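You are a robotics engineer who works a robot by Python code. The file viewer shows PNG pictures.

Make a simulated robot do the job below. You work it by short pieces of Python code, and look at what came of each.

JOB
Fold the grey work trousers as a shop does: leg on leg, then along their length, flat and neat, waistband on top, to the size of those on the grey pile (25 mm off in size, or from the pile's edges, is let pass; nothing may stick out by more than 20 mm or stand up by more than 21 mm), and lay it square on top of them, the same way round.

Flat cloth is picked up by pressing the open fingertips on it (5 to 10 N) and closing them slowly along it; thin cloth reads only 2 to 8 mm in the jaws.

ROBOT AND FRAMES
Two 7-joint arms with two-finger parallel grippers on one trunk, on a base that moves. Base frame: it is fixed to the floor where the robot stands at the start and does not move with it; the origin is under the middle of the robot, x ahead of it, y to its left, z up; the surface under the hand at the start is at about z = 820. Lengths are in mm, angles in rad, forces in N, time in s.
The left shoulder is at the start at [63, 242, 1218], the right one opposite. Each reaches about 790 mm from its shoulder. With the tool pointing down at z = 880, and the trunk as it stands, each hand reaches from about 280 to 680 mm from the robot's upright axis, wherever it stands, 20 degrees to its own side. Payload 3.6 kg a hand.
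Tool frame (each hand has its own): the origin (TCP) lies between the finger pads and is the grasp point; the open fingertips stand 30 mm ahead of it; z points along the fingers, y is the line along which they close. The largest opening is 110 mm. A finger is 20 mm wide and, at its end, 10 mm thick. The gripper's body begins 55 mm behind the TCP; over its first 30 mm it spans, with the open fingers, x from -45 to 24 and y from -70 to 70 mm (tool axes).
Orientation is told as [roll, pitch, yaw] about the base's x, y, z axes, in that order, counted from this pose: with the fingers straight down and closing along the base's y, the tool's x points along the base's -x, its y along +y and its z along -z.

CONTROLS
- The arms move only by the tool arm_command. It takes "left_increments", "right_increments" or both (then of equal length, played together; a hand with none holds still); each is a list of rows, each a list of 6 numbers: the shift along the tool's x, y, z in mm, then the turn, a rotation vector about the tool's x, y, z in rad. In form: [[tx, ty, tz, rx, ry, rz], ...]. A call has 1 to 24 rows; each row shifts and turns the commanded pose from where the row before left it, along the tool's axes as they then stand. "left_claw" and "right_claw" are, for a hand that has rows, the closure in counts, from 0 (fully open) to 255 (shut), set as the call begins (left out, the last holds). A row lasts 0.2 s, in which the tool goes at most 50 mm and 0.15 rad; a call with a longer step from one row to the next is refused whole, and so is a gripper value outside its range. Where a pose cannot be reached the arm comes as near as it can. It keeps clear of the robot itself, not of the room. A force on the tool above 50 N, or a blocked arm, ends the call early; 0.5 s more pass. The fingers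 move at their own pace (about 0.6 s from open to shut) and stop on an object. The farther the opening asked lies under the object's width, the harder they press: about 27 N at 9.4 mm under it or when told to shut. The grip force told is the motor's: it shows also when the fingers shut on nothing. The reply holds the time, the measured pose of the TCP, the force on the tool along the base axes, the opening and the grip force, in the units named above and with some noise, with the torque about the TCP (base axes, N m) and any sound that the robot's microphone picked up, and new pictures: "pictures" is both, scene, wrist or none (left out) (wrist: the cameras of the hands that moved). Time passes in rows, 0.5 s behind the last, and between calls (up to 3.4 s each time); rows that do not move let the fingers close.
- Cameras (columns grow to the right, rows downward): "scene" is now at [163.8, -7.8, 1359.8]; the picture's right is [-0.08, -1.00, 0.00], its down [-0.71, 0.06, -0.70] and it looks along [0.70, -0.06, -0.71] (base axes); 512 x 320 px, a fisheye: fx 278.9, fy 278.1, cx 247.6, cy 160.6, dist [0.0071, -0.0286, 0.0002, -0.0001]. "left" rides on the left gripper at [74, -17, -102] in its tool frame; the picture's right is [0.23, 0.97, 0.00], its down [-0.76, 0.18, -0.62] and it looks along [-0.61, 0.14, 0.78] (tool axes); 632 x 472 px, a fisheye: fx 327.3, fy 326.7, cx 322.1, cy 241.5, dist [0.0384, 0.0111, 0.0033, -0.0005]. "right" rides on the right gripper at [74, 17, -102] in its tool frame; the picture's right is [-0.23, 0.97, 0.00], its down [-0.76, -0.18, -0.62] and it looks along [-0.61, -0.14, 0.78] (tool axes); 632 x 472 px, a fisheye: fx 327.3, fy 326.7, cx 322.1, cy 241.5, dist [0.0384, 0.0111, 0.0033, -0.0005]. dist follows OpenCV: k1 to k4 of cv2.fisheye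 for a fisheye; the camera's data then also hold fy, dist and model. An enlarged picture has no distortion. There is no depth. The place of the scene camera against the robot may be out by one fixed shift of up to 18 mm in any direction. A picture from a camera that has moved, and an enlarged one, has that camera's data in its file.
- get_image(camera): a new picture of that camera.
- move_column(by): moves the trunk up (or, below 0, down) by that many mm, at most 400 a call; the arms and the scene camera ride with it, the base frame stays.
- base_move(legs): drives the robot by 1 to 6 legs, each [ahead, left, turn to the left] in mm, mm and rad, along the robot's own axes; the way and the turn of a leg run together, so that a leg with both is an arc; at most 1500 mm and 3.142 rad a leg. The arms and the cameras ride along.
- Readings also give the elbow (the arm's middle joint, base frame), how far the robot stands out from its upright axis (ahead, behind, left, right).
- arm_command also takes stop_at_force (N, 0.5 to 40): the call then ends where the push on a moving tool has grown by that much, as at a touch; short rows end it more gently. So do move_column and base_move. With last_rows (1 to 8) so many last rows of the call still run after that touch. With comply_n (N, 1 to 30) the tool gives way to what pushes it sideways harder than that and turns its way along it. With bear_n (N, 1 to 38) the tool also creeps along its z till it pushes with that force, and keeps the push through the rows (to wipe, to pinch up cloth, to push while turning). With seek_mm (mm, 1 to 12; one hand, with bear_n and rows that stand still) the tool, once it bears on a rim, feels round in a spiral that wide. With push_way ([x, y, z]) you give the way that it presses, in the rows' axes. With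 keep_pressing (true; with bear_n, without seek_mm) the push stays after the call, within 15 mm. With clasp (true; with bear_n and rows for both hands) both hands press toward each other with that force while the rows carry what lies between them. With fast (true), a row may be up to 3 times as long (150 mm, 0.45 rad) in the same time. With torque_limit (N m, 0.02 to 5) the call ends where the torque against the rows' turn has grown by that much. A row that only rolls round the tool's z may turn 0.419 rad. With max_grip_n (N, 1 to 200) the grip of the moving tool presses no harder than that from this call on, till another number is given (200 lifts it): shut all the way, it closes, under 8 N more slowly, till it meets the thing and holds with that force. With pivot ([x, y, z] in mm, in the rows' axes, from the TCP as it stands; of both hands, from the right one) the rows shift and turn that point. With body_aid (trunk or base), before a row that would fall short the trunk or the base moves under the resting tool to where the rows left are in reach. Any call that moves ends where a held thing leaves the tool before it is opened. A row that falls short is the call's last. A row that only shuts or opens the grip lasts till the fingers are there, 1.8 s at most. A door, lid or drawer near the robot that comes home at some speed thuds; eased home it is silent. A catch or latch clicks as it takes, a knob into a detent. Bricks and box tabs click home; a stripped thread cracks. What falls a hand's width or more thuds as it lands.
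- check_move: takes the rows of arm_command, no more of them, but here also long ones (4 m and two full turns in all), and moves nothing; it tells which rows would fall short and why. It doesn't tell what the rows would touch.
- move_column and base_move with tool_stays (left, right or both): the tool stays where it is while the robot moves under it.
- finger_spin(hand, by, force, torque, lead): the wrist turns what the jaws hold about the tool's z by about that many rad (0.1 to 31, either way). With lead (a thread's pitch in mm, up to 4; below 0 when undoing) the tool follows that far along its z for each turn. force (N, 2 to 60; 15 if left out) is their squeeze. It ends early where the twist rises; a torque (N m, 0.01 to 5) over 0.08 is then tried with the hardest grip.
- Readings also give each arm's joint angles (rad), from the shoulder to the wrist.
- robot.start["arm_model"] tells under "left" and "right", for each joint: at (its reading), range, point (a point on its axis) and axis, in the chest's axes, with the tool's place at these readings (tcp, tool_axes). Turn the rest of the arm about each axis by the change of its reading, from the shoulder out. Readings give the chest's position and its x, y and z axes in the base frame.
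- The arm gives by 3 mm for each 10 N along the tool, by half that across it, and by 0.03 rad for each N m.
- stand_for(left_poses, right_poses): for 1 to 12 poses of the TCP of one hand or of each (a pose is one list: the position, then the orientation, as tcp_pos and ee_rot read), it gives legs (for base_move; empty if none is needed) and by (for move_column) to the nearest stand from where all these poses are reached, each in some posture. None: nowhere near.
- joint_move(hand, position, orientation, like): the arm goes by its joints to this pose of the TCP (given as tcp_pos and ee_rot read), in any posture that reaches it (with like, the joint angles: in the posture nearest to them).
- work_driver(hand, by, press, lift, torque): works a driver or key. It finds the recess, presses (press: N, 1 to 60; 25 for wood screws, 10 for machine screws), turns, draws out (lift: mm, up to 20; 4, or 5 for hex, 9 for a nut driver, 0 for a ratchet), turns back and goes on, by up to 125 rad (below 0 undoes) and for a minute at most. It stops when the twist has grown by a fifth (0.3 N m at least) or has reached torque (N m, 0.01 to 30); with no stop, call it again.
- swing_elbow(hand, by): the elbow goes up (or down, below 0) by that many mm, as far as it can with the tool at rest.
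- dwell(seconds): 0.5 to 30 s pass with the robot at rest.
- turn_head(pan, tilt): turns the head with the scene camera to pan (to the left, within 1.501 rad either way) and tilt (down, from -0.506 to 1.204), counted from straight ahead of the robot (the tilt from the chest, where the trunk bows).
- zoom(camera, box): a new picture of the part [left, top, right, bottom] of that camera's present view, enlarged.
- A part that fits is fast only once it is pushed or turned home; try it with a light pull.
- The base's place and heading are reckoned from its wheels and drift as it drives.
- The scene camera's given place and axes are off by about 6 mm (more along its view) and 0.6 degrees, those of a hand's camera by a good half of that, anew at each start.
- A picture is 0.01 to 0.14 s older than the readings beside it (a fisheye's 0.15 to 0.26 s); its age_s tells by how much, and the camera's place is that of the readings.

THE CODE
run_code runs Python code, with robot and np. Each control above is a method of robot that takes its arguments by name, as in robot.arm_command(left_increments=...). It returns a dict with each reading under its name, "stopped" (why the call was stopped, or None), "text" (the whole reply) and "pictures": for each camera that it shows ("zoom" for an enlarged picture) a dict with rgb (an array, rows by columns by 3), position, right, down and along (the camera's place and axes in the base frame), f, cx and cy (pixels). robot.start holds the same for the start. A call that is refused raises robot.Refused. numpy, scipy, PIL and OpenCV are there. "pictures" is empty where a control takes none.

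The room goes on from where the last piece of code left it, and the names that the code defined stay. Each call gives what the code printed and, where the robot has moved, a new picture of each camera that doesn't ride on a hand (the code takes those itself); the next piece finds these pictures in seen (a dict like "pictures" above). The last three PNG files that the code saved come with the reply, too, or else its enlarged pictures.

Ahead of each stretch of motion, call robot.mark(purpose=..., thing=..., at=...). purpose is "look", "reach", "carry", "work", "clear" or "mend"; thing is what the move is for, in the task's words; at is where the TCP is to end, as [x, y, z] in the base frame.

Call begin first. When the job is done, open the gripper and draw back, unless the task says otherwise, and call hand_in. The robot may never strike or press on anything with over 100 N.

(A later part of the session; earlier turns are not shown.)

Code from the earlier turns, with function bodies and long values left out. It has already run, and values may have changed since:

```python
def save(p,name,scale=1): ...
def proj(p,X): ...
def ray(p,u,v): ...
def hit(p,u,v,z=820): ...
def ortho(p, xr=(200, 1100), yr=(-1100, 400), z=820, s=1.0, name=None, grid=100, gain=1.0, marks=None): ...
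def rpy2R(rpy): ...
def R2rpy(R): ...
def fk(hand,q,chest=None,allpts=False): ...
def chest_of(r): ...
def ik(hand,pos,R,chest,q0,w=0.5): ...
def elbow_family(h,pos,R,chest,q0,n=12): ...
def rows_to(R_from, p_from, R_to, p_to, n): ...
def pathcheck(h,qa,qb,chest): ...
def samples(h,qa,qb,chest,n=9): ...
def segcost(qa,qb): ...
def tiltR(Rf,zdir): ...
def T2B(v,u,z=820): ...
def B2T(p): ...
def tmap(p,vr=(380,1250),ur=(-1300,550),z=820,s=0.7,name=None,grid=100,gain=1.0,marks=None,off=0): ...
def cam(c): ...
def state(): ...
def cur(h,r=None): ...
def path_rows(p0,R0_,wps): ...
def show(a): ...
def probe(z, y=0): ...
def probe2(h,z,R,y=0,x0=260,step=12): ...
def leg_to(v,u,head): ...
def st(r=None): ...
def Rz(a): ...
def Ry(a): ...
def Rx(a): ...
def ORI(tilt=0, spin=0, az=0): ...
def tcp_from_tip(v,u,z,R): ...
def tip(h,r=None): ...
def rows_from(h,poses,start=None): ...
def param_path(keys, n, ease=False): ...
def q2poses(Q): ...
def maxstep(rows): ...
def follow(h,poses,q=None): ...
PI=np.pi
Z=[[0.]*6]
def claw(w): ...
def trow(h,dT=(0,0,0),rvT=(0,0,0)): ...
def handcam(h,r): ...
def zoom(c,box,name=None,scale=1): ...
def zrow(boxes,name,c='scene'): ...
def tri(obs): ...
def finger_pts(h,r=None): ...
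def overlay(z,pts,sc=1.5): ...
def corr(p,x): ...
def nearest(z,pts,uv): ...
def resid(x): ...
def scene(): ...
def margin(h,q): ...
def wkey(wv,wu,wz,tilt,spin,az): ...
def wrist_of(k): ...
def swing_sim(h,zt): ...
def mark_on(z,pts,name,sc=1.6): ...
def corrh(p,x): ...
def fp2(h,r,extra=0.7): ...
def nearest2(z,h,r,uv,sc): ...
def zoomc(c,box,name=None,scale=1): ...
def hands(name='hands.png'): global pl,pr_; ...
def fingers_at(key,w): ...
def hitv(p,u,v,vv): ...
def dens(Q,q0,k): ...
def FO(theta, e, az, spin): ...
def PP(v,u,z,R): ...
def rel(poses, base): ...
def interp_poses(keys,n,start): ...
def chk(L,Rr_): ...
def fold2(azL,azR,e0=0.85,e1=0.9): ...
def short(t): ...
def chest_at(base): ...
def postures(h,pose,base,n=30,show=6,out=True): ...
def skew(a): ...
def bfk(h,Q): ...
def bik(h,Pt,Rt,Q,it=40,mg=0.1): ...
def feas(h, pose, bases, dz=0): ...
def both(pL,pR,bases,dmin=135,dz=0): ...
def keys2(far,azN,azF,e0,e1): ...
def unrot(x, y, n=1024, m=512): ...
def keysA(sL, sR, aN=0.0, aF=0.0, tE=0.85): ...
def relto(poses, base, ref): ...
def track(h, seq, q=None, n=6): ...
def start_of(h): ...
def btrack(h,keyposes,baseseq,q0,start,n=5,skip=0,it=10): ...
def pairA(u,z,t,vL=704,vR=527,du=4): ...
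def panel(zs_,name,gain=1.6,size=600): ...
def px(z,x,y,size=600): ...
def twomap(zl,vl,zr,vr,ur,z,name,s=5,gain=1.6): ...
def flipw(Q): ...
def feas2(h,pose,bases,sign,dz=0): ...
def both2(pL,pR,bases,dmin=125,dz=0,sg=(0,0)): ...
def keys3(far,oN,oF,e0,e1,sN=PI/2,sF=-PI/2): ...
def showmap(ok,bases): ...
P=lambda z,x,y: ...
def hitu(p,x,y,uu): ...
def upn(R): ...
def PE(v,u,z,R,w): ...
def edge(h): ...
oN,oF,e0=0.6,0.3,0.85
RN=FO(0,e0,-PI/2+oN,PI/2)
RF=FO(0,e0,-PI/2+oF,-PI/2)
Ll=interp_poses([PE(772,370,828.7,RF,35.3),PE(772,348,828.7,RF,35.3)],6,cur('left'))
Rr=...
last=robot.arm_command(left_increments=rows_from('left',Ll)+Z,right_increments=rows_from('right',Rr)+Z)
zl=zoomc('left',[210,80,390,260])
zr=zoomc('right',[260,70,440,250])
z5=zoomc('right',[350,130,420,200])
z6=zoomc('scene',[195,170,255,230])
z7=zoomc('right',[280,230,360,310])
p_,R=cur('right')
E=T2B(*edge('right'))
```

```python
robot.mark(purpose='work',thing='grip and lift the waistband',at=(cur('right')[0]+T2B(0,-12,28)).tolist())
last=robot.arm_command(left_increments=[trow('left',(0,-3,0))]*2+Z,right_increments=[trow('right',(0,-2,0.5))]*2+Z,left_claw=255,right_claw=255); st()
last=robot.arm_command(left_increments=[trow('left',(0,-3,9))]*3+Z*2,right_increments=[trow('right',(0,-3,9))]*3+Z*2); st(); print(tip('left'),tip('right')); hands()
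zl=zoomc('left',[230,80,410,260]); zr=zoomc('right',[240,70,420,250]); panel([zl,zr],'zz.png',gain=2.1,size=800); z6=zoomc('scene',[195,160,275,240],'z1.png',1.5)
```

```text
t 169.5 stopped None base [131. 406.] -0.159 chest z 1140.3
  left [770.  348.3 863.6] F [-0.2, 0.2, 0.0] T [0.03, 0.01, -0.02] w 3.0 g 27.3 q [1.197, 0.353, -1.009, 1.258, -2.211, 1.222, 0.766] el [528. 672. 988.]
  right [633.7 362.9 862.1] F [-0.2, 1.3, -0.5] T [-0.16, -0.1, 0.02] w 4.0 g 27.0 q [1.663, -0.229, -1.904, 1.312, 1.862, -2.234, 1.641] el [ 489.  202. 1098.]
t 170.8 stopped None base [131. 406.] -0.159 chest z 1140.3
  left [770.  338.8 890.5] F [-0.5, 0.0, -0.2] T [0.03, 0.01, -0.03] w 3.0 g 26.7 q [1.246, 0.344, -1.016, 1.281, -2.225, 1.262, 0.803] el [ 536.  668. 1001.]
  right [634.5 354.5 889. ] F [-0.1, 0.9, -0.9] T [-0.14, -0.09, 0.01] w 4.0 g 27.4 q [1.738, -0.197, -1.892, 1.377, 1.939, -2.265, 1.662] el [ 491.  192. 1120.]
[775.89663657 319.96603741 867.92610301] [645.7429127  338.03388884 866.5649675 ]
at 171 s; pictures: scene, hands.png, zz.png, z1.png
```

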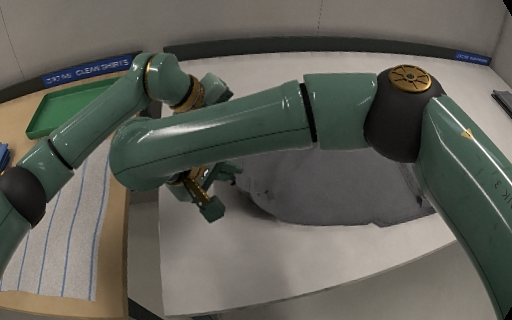

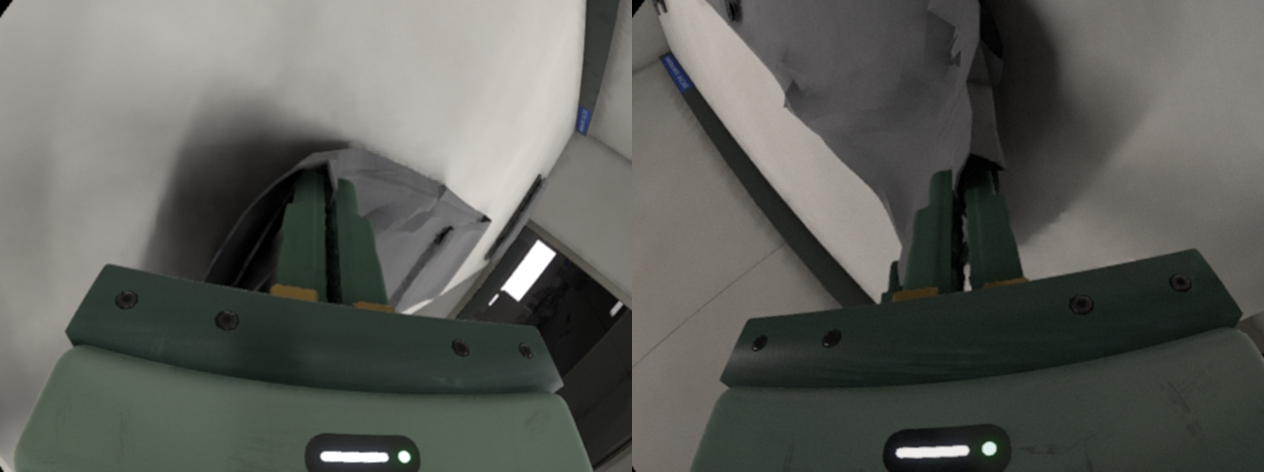

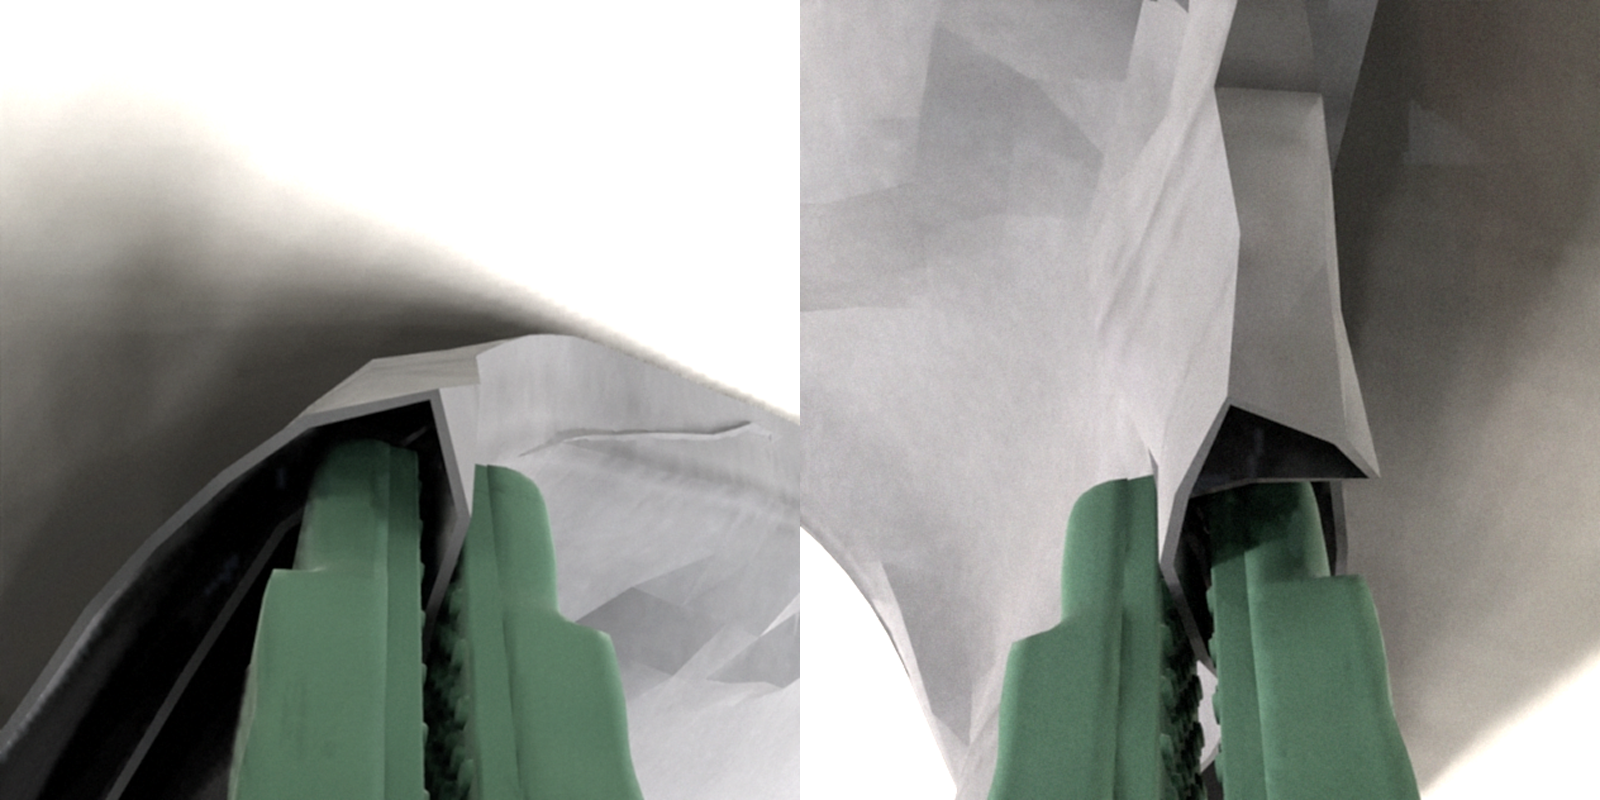

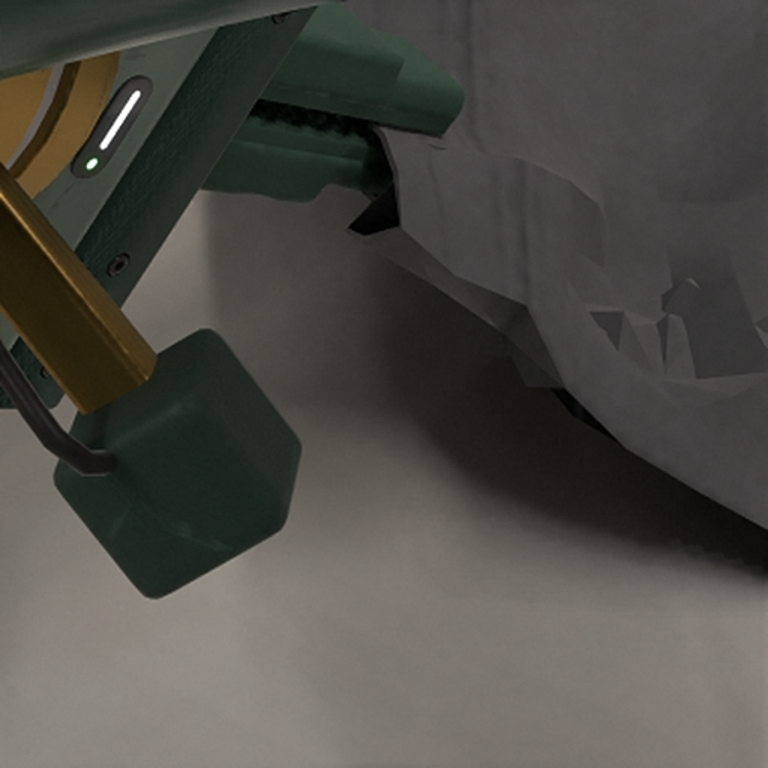

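```python
def pair3(u,z,th,e,vc=710.5,sep=131,du=-15):
    off=Rx(th)@np.array([sep/2,du/2,0])
    return PP(vc+off[0],u+off[1],z+off[2],FO(th,e,-PI/2+oF,-PI/2)),PP(vc-off[0],u-off[1],z-off[2],FO(th,e,-PI/2+oN,PI/2))
k1=pair3(295,915,0.8,0.45); k2=pair3(255,945,PI/2,0)
b0=(131,406,-0.159)
for P4 in [(175,-300,-0.35),(185,-330,-0.3),(200,-300,-0.35),(170,-380,-0.2),(210,-340,-0.3)]:
  for e1 in (0.95,0.8):
    ks=[pair3(-275,945,PI/2,0),pair3(-330,900,2.4,-e1*0.5),pair3(-362,852,PI,-e1),pair3(-405,855,PI,-e1)]
    Ll=[k1[0],k2[0]]+rel([k[0] for k in ks],P4); Rr=[k1[1],k2[1]]+rel([k[1] for k in ks],P4)
    print(P4,e1,short(chk(Ll,Rr))[:300])
```

```text
(175, -300, -0.35) 0.95 every row is in reach
(175, -300, -0.35) 0.8 every row is in reach
(185, -330, -0.3) 0.95 every row is in reach
(185, -330, -0.3) 0.8 every row is in reach
(200, -300, -0.35) 0.95 every row is in reach
(200, -300, -0.35) 0.8 every row is in reach
(170, -380, -0.2) 0.95 every row is in reach
(170, -380, -0.2) 0.8 every row is in reach
(210, -340, -0.3) 0.95 every row is in reach
(210, -340, -0.3) 0.8 every row is in reach
at 171 s; pictures: scene
```

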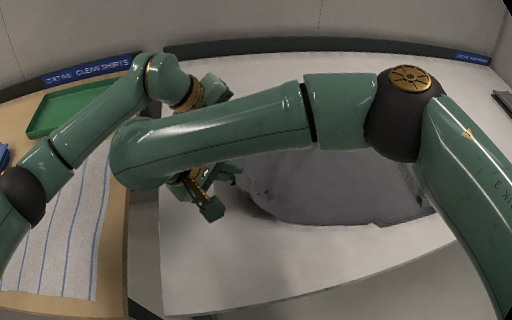

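```python
k1=pair3(285,925,0.8,0.45); k2=pair3(215,995,PI/2,0); e1=0.85
good=[]
for P4 in [(175,-240,-0.42),(185,-270,-0.38),(175,-300,-0.35)]:
    ks=[pair3(-235,995,PI/2,0),pair3(-315,925,2.3,-e1*0.5),pair3(-362,852,PI,-e1),pair3(-405,855,PI,-e1)]
    Ll=[k1[0],k2[0]]+rel([k[0] for k in ks],P4); Rr=[k1[1],k2[1]]+rel([k[1] for k in ks],P4)
    t=chk(Ll,Rr); print(P4,short(t)[:300])
    if 'every row' in t: good.append(P4)
Ll=interp_poses([k1[0],k2[0]],9,cur('left')); Rr=interp_poses([k1[1],k2[1]],9,cur('right'))
print(maxstep(rows_from('left',Ll)),maxstep(rows_from('right',Rr)),[np.linalg.norm((a[0]+30*a[1][:,2])-(b[0]+30*b[1][:,2])).round() for a,b in zip(Ll,Rr)])
if good and 'every row' in chk(Ll,Rr):
    robot.mark(purpose='work',thing='fold the waistband over on top',at=pair3(-362,852,PI,-e1)[1][0].tolist())
    last=robot.arm_command(left_increments=rows_from('left',Ll),right_increments=rows_from('right',Rr)); st(); print(tip('left'),tip('right')); hands()
```

```text
(175, -240, -0.42) left hand would fall short: row 2, 6 (row 2: joint 2 at its end (1 is at the shoulder); short by 17.0 mm and 0.07 rad
(185, -270, -0.38) left hand would fall short: row 2 (row 2: joint 2 at its end (1 is at the shoulder); short by 17.0 mm and 0.07 rad
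(175, -300, -0.35) left hand would fall short: row 2 (row 2: joint 2 at its end (1 is at the shoulder); short by 17.0 mm and 0.07 rad
(np.float64(24.4), np.float64(0.088)) (np.float64(25.4), np.float64(0.11)) [np.float64(131.0), np.float64(131.0), np.float64(132.0), np.float64(132.0), np.float64(132.0), np.float64(132.0), np.float64(132.0), np.float64(132.0), np.float64(132.0)]
at 171 s; pictures: scene
```

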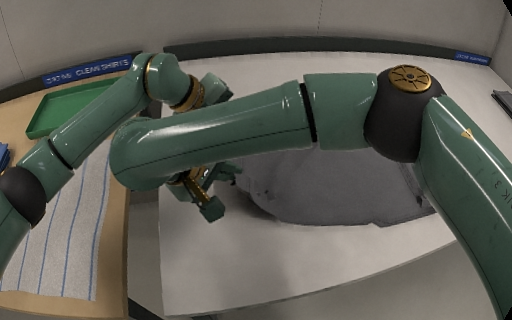

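```python
k1=pair3(292,925,0.7,0.5); k2=pair3(232,985,1.3,0.12); P4=(185,-270,-0.38)
ks=[pair3(-240,985,1.3,0.12),pair3(-315,925,2.3,-e1*0.5),pair3(-362,852,PI,-e1),pair3(-405,855,PI,-e1)]
t=chk([k1[0],k2[0]]+rel([k[0] for k in ks],P4),[k1[1],k2[1]]+rel([k[1] for k in ks],P4)); print(short(t)[:300])
Ll=interp_poses([k1[0],k2[0]],8,cur('left')); Rr=interp_poses([k1[1],k2[1]],8,cur('right'))
if 'every row' in t and 'every row' in chk(Ll,Rr):
    robot.mark(purpose='work',thing='fold the waistband over on top',at=pair3(-362,852,PI,-e1)[1][0].tolist())
    last=robot.arm_command(left_increments=rows_from('left',Ll),right_increments=rows_from('right',Rr)); st(); print(tip('left'),tip('right')); hands()
```

```text
every row is in reach
t 173.0 stopped None base [131. 406.] -0.159 chest z 1139.5
  left [ 767.   234.7 1005.6] F [-0.8, 0.0, 0.0] T [0.02, 0.08, 0.01] w 3.0 g 26.6 q [1.805, -0.209, -1.403, 0.663, -2.375, 1.707, 0.567] el [ 538.  492. 1152.]
  right [ 628.2  236.3 1016.8] F [0.2, 0.5, -0.9] T [-0.12, -0.07, -0.04] w 4.0 g 27.1 q [1.859, 0.524, -1.545, 2.068, 1.709, -1.946, 1.887] el [ 442.  -21. 1163.]
[775.79733995 230.50626151 977.22154175] [644.86102941 233.24428154 992.06114762]
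at 173 s; pictures: scene, hands.png
```

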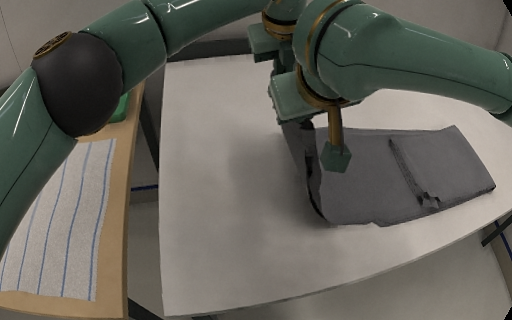

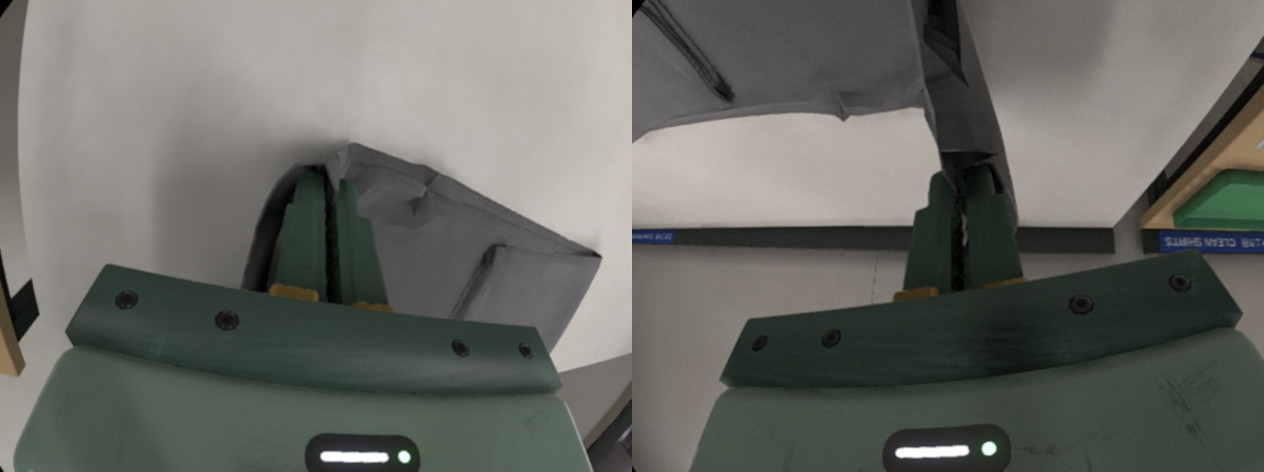

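```python
p=scene(); tmap(p,(400,900),(-450,450),s=1.2,name='m0.png',gain=1.3,z=830)
last=robot.base_move(legs=[leg_to(131,406-450,-0.159)]); st(); print(tip('left'),tip('right')); hands()
p=scene(); tmap(p,(400,900),(-450,450),s=1.2,name='m.png',gain=1.3,z=830);
```

```text
t 176.3 stopped None base [133. -47.] -0.152 chest z 1139.5
  left [ 769.6 -215.4 1006. ] F [-1.0, 0.3, 0.0] T [0.0, 0.01, 0.03] w 3.0 g 27.0 q [1.805, -0.213, -1.403, 0.66, -2.374, 1.705, 0.565] el [ 538.   39. 1153.]
  right [ 630.7 -214.  1016.5] F [0.1, 0.9, -1.2] T [-0.15, -0.1, -0.04] w 4.0 g 26.5 q [1.859, 0.524, -1.545, 2.068, 1.709, -1.946, 1.885] el [ 446. -473. 1163.]
[ 778.43608501 -219.53287192  977.62154175] [ 647.35050976 -217.01014338  991.76114762]
at 176 s; pictures: scene, m0.png, hands.png, m.png
```

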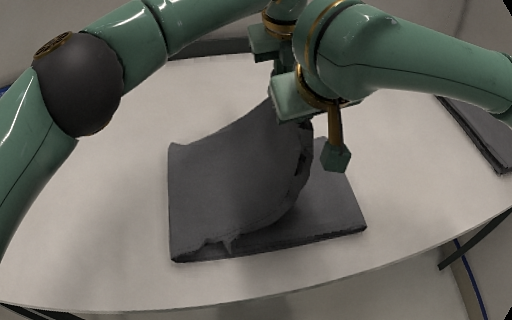

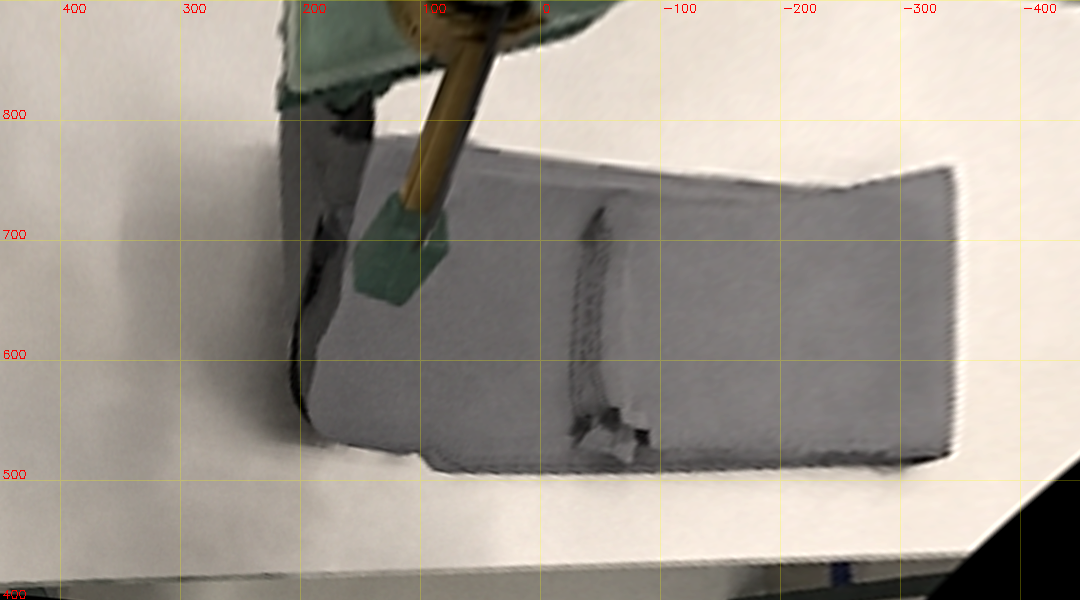

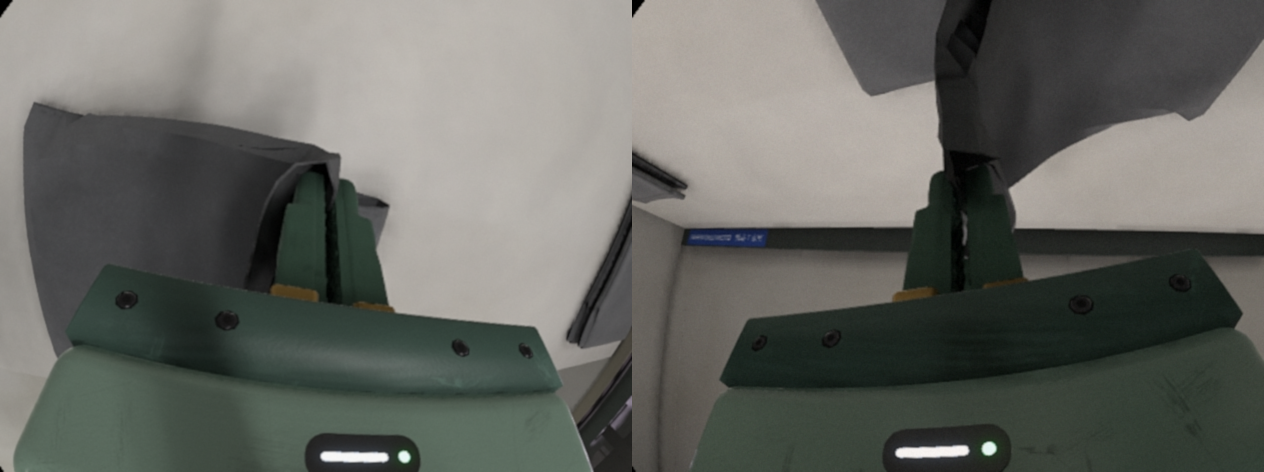

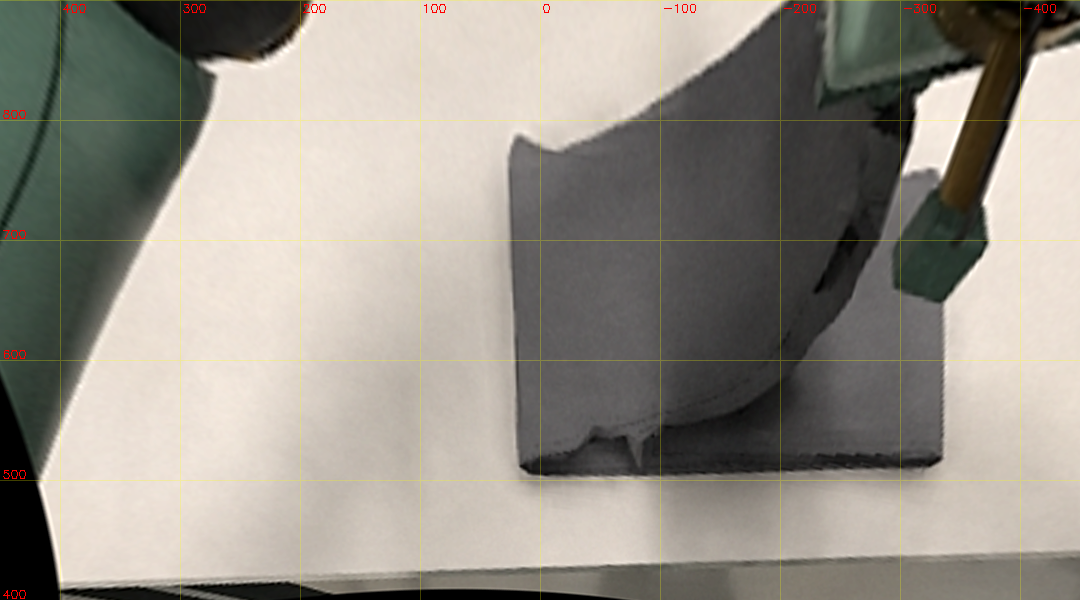

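```python
last=robot.base_move(legs=[leg_to(*P4)],tool_stays='both'); st(); print(tip('left'),tip('right')); hands()
p=scene(); tmap(p,(400,900),(-450,150),s=1.6,name='m.png',gain=1.3,z=830,grid=50);
```

```text
t 181.2 stopped None base [ 178. -244.] -0.339 chest z 1139.3
  left [ 768.4 -210.6 1006.1] F [-0.8, 0.3, -0.3] T [-0.01, 0.03, 0.02] w 3.0 g 27.0 q [1.756, 0.881, -1.395, 1.913, -2.375, 1.857, 0.846] el [ 628.   89. 1139.]
  right [ 629.2 -210.6 1016.9] F [0.2, 0.9, -0.7] T [-0.12, -0.04, -0.05] w 4.0 g 26.8 q [1.937, -0.319, -1.569, 1.592, 1.794, -1.986, 2.087] el [ 492. -478. 1185.]
[ 777.25478243 -214.70726527  977.74055371] [ 645.96066717 -213.63013652  992.21896427]
at 181 s; pictures: scene, hands.png, m.png
```

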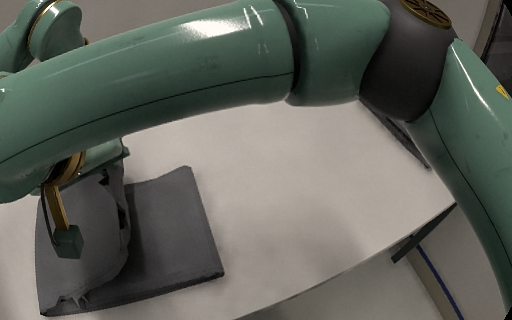

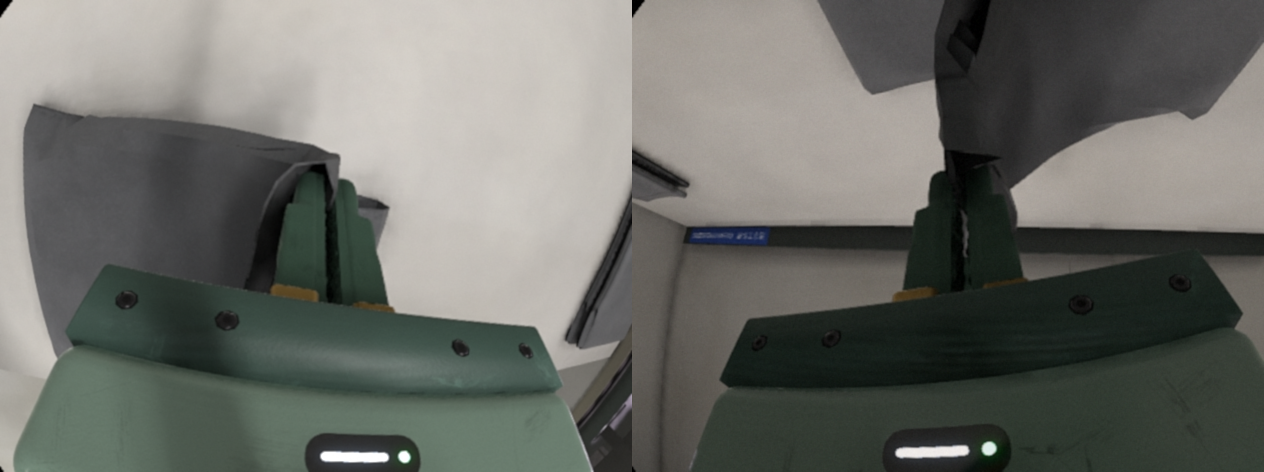

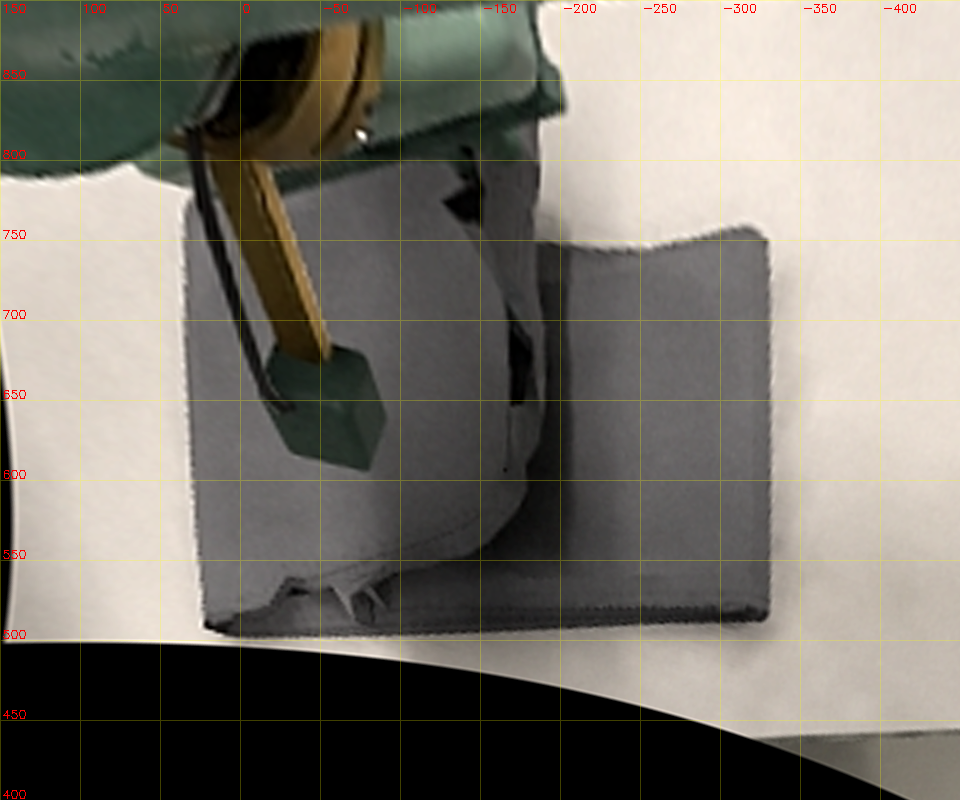

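```python
e1=0.9
ks=[pair3(-300,930,2.2,-0.35,vc=707),pair3(-348,862,2.95,-0.8,vc=704)]; kf=[pair3(-362,843,PI,-e1,vc=703),pair3(-405,846,PI,-e1,vc=703)]
Ll=interp_poses([k[0] for k in ks],10,cur('left')); Rr=interp_poses([k[1] for k in ks],10,cur('right'))
t=chk(Ll+[k[0] for k in kf],Rr+[k[1] for k in kf]); print(short(t)[:300],maxstep(rows_from('left',Ll)),maxstep(rows_from('right',Rr)))
print([np.linalg.norm((a[0]+30*a[1][:,2])-(b[0]+30*b[1][:,2])).round() for a,b in zip(Ll,Rr)])
if 'every row' in t:
    last=robot.arm_command(left_increments=rows_from('left',Ll)+Z,right_increments=rows_from('right',Rr)+Z); st(); print(tip('left'),tip('right')); hands()
    p=scene(); tmap(p,(400,900),(-450,150),s=1.6,name='m.png',gain=1.3,z=835,grid=50);
```

```text
left hand would fall short: row 12 (row 12: joint 2 at its end (1 is at the shoulder); short by 30.0 mm and 0.0 rad (np.float64(20.3), np.float64(0.083)) (np.float64(21.4), np.float64(0.104))
[np.float64(132.0), np.float64(132.0), np.float64(132.0), np.float64(132.0), np.float64(132.0), np.float64(132.0), np.float64(132.0), np.float64(132.0), np.float64(132.0), np.float64(132.0)]
at 181 s; pictures: scene
```

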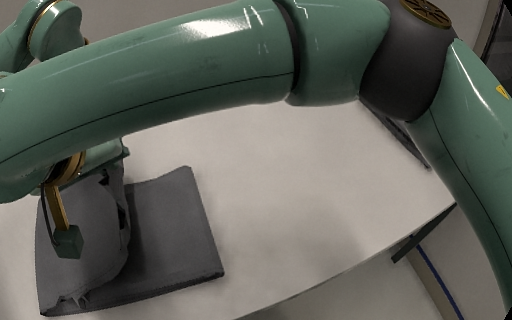

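```python
for e_ in (1.05,1.15,1.25):
    kf=[pair3(-362,843,PI,-e1,vc=703),pair3(-398,846,PI,-e_,vc=700)]
    t=chk(Ll+[k[0] for k in kf],Rr+[k[1] for k in kf]); print(e_,short(t)[:300])
    if 'every row' in t: break
if 'every row' in t:
    last=robot.arm_command(left_increments=rows_from('left',Ll)+Z,right_increments=rows_from('right',Rr)+Z); st(); print(tip('left'),tip('right')); hands()
    p=scene(); tmap(p,(400,900),(-450,150),s=1.6,name='m.png',gain=1.3,z=835,grid=50);
```

```text
1.05 every row is in reach
t 183.8 stopped None base [ 178. -244.] -0.339 chest z 1139.5
  left [ 762.  -355.8  885.6] F [-3.1, 0.9, -0.4] T [-0.02, 0.05, 0.1] w 3.0 g 26.8 q [1.773, -0.07, -1.976, 0.93, -2.414, 2.154, 0.3] el [ 620. -196. 1127.]
  right [ 627.2 -367.9  888.2] F [3.0, 0.3, 0.5] T [-0.06, -0.1, -0.04] w 4.0 g 27.3 q [1.367, 0.452, -1.435, 1.963, 1.37, -1.265, 2.086] el [ 403. -697. 1026.]
[ 768.18892161 -340.23880775  860.71369714] [ 639.1849355 -355.1834221  863.810532 ]
at 184 s; pictures: scene, hands.png, m.png
```

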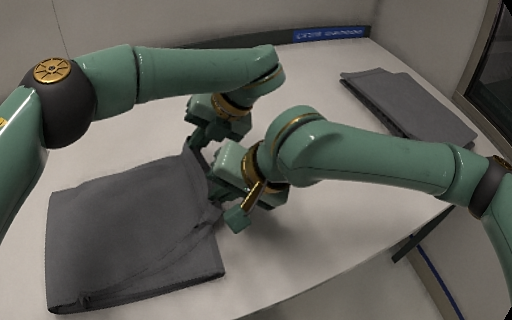

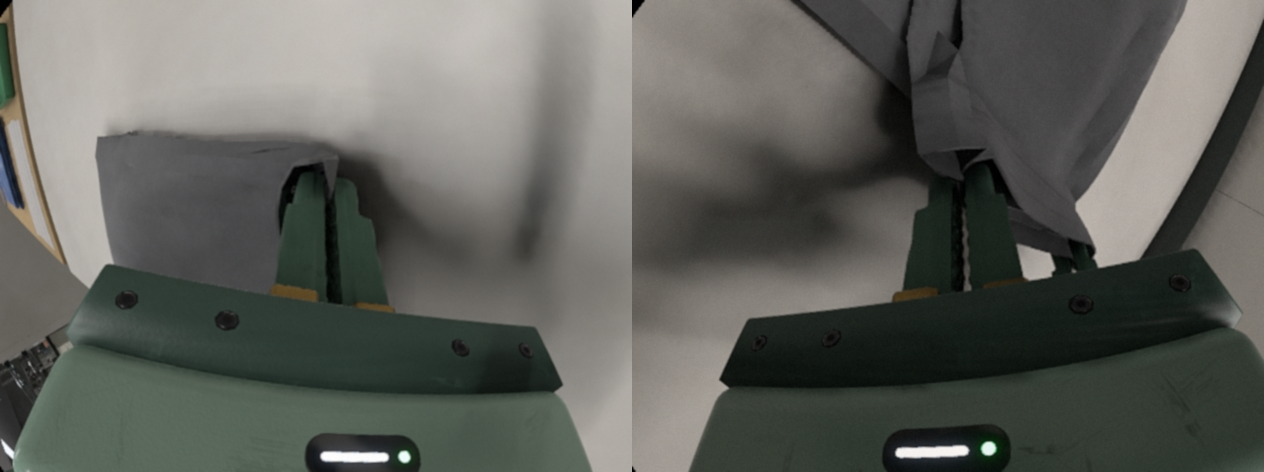

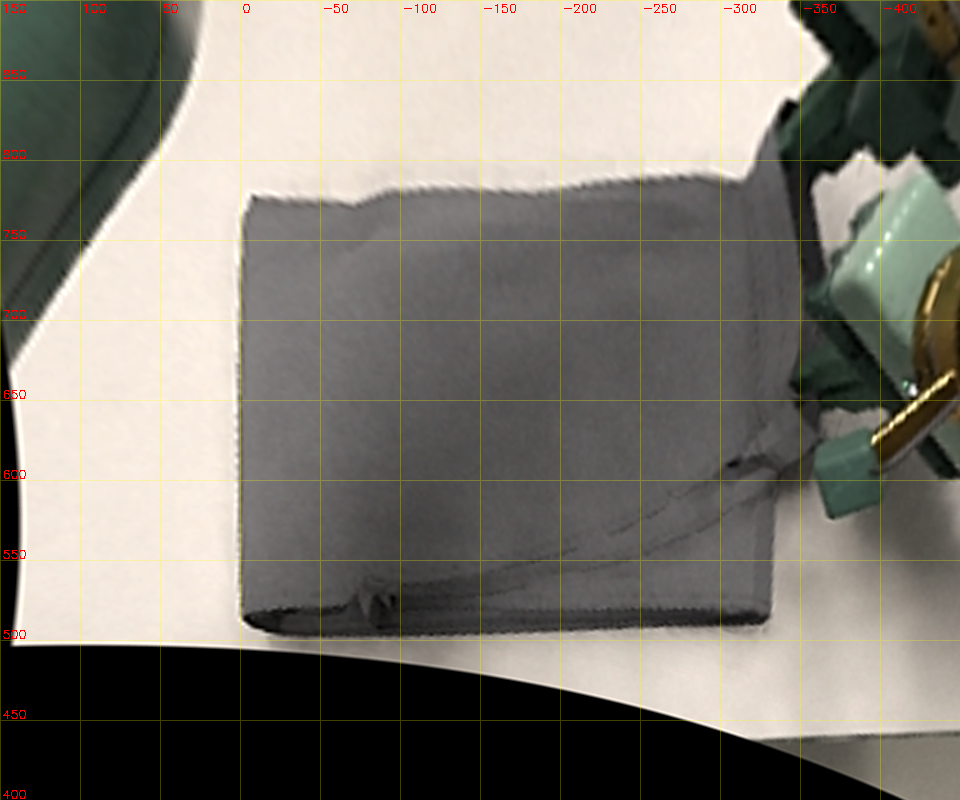

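```python
kf=pair3(-363,842,PI,-0.88,vc=703.5,sep=127)
Ll=interp_poses([kf[0]],3,cur('left')); Rr=interp_poses([kf[1]],3,cur('right'))
t=chk(Ll,Rr); print(short(t)[:200])
if 'every row' in t:
    last=robot.arm_command(left_increments=rows_from('left',Ll)+Z*2,right_increments=rows_from('right',Rr)+Z*2); st(); print(tip('left'),tip('right')); hands()
    p=scene(); tmap(p,(400,900),(-450,150),s=1.6,name='m.png',gain=1.3,z=835,grid=50)
    zs=zoomc('scene',[150,130,270,250],'z1.png',1.8)
```

```text
every row is in reach
t 185.1 stopped None base [ 178. -244.] -0.339 chest z 1139.2
  left [ 761.8 -373.8  864.6] F [-1.3, 0.4, 0.0] T [-0.04, 0.06, 0.07] w 3.0 g 26.7 q [1.662, -0.307, -2.11, 0.49, -2.405, 2.201, 0.054] el [ 576. -254. 1091.]
  right [ 629.2 -386.8  864.7] F [1.2, 0.8, 0.7] T [-0.04, -0.11, -0.04] w 4.0 g 27.2 q [1.278, 0.524, -1.395, 1.899, 1.436, -1.103, 1.883] el [ 379. -711. 1007.]
[ 767.47664064 -355.50353494  841.48172723] [ 639.97310553 -371.08409609  841.5054818 ]
at 185 s; pictures: scene, hands.png, m.png, z1.png
```

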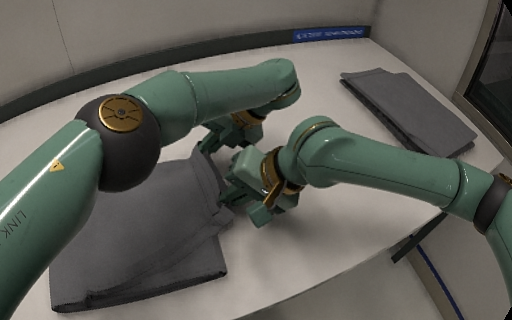

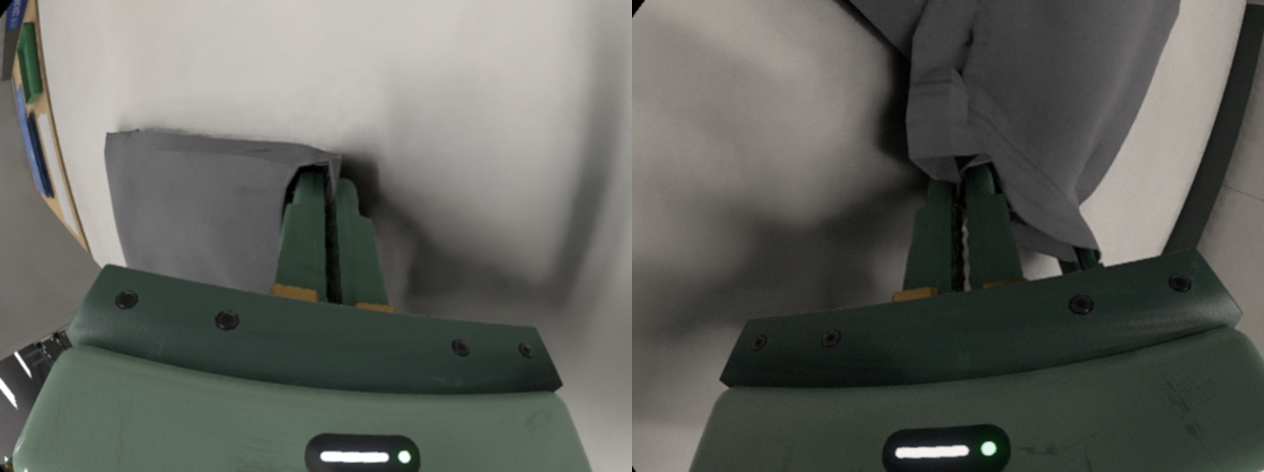

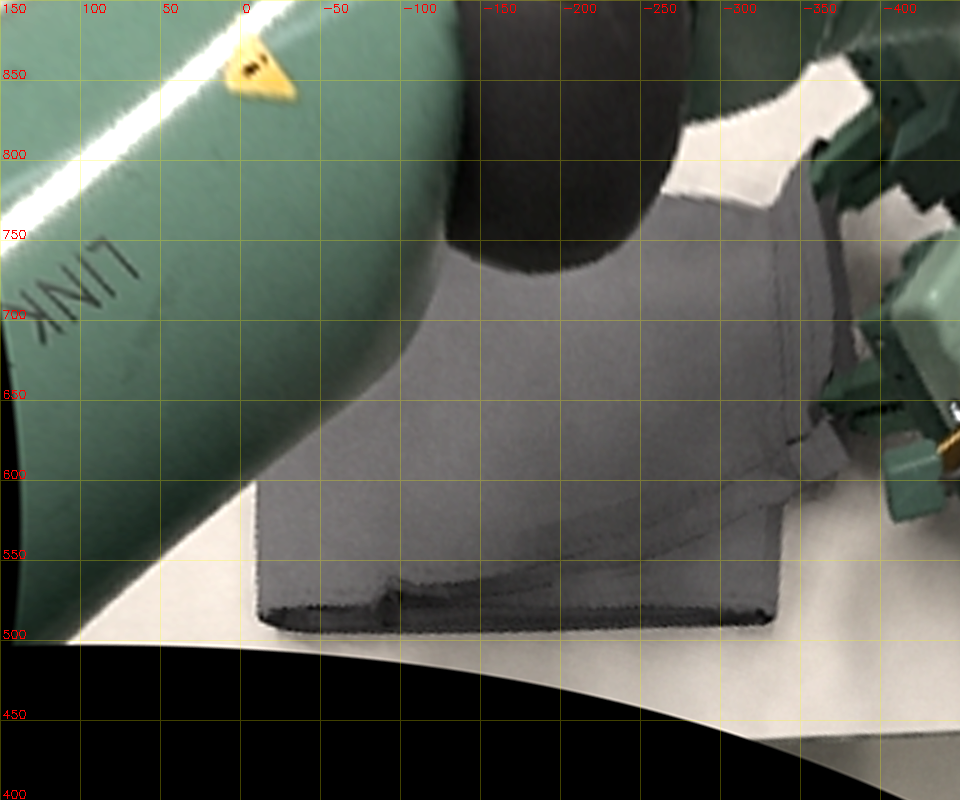

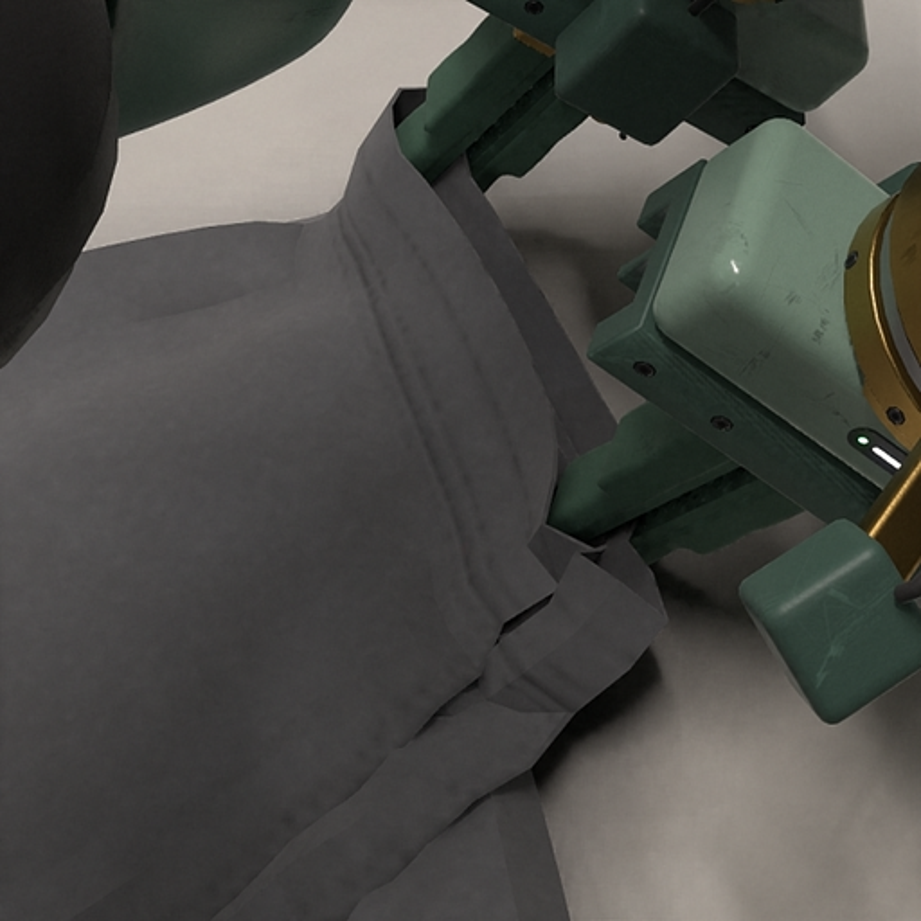

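```python
RF2=FO(0,0.8,-PI/2+0.1,-PI/2); RN2=FO(0,0.6,-PI/2+0.3,PI/2)
kL=[PE(705,40,860,RF2,60),PE(705,-10,825,RF2,60),PP(705,15,920,RF2)]
kR=[PE(565,60,850,RN2,60),PE(565,40,830,RN2,60),PE(570,-30,826,RN2,60)]
Bs=[(v,u,h) for v in (60,100,140,180) for u in range(-50,330,30) for h in (-0.45,-0.3,-0.15,0,0.15)]
ok=np.ones(len(Bs),bool)
for a,b in zip(kL,kR): ok&=both2(a,b,Bs,sg=(1,-1),dmin=120)
showmap(ok,Bs)
```

```text
h -0.45  v60:[250..280] v100:[250..310] v140:[250..310] v180:[250..310]
   h -0.3  v60:[190..220] v100:[190..280] v140:[190..310] v180:[190..310]
   h -0.15  v100:[130..220] v140:[130..280] v180:[130..310]
   h 0.0  v140:[100..190] v180:[100..250]
   h 0.15  v180:[40..100]
at 185 s; pictures: none, as the robot has not moved
```

```python
k1=pair3(-383,842,PI,-0.97,vc=701,sep=127); k2=pair3(-400,848,PI,-1.08,vc=698,sep=130); k3=pair3(-418,885,PI,-1.3,vc=690,sep=136)
Ll=[cur('left')]*2+interp_poses([k1[0],k2[0]],4,cur('left'))+interp_poses([k3[0]],2,k2[0]); Rr=[cur('right')]*2+interp_poses([k1[1],k2[1]],4,cur('right'))+interp_poses([k3[1]],2,k2[1])
t=chk(Ll,Rr); print(short(t)[:300],maxstep(rows_from('left',Ll)),maxstep(rows_from('right',Rr)))
if 'every row' in t:
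    robot.mark(purpose='clear',thing='waistband',at=k3[1][0].tolist())
    last=robot.arm_command(left_increments=rows_from('left',Ll),right_increments=rows_from('right',Rr),left_claw=claw(15),right_claw=claw(15)); st(); print(tip('left'),tip('right')); hands()
    zs=zoomc('scene',[140,130,270,260],'z1.png',1.8)
```

```text
every row is in reach (np.float64(20.7), np.float64(0.11)) (np.float64(21.1), np.float64(0.11))
t 187.7 stopped None base [ 178. -244.] -0.339 chest z 1139.2
  left [ 755.7 -418.6  913.9] F [-0.2, 0.0, 0.2] T [-0.02, -0.04, -0.02] w 14.9 g 0.0 q [1.777, -0.108, -1.778, 0.777, -2.248, 2.019, 0.244] el [ 613. -208. 1133.]
  right [ 617.1 -433.1  913.9] F [-0.2, -0.1, 0.3] T [0.0, -0.01, -0.01] w 14.9 g 0.0 q [1.623, 0.473, -1.524, 1.855, 1.89, -1.566, 2.1] el [ 416. -709. 1096.]
[ 758.05836984 -410.98005262  884.97894347] [ 621.60965964 -426.25979856  885.03563583]
at 188 s; pictures: scene, hands.png, z1.png
```

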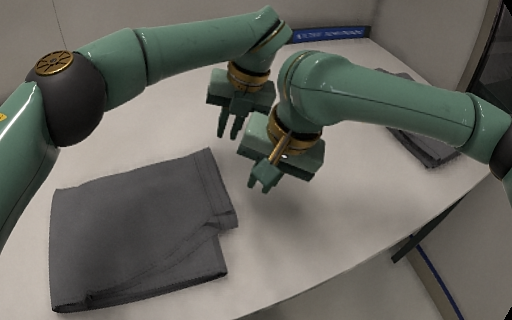

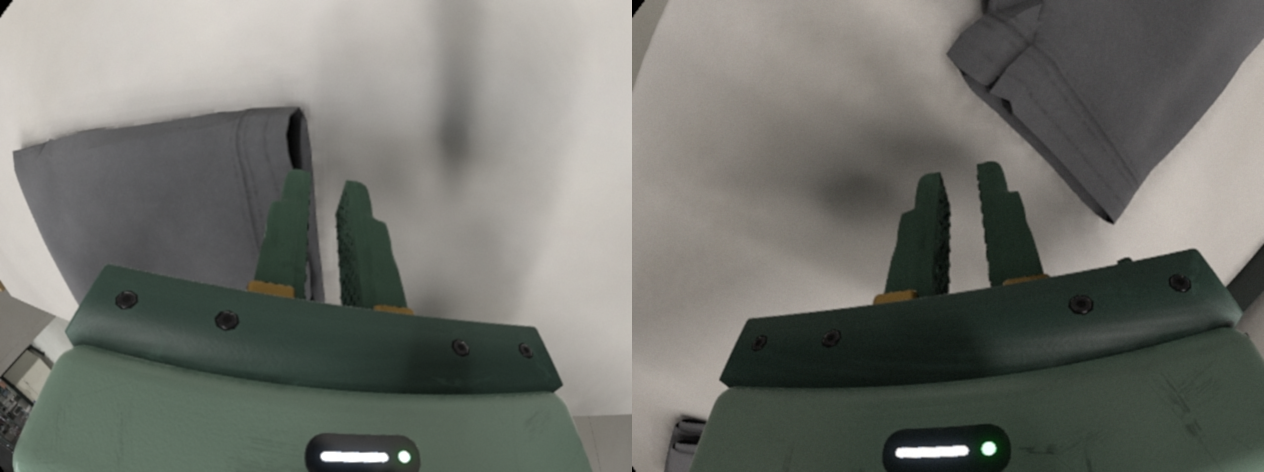

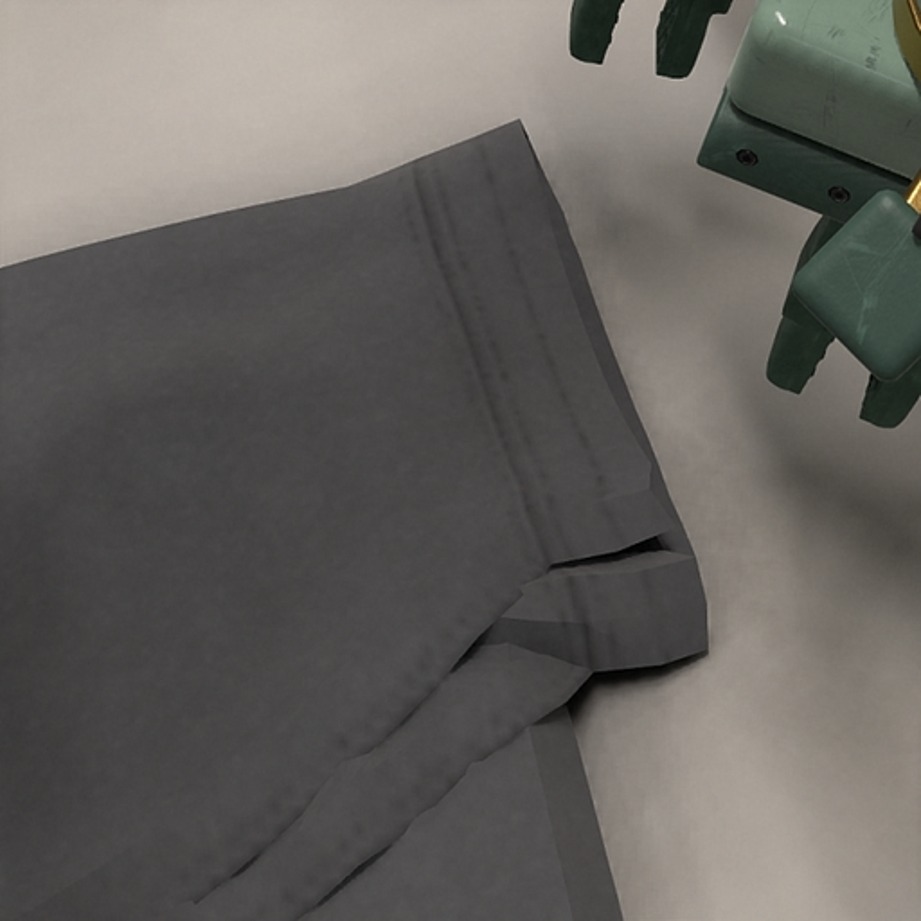

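```python
p=scene(); zs2=zoomc('scene',[40,130,250,320])
tmap(zs2,(470,830),(-430,50),s=2.2,name='m.png',gain=1.7,z=838,grid=50)
zl=zoomc('left',[230,85,350,205]); zr=zoomc('right',[300,0,440,140]); panel([zl,zr],'zz.png',gain=1.9,size=800)
za=zoomc('scene',[40,240,120,320]); zb=zoomc('scene',[170,215,250,295]); panel([za,zb],'zy.png',gain=2.2,size=800)
```

```text
at 188 s; pictures: m.png, zz.png, zy.png
```

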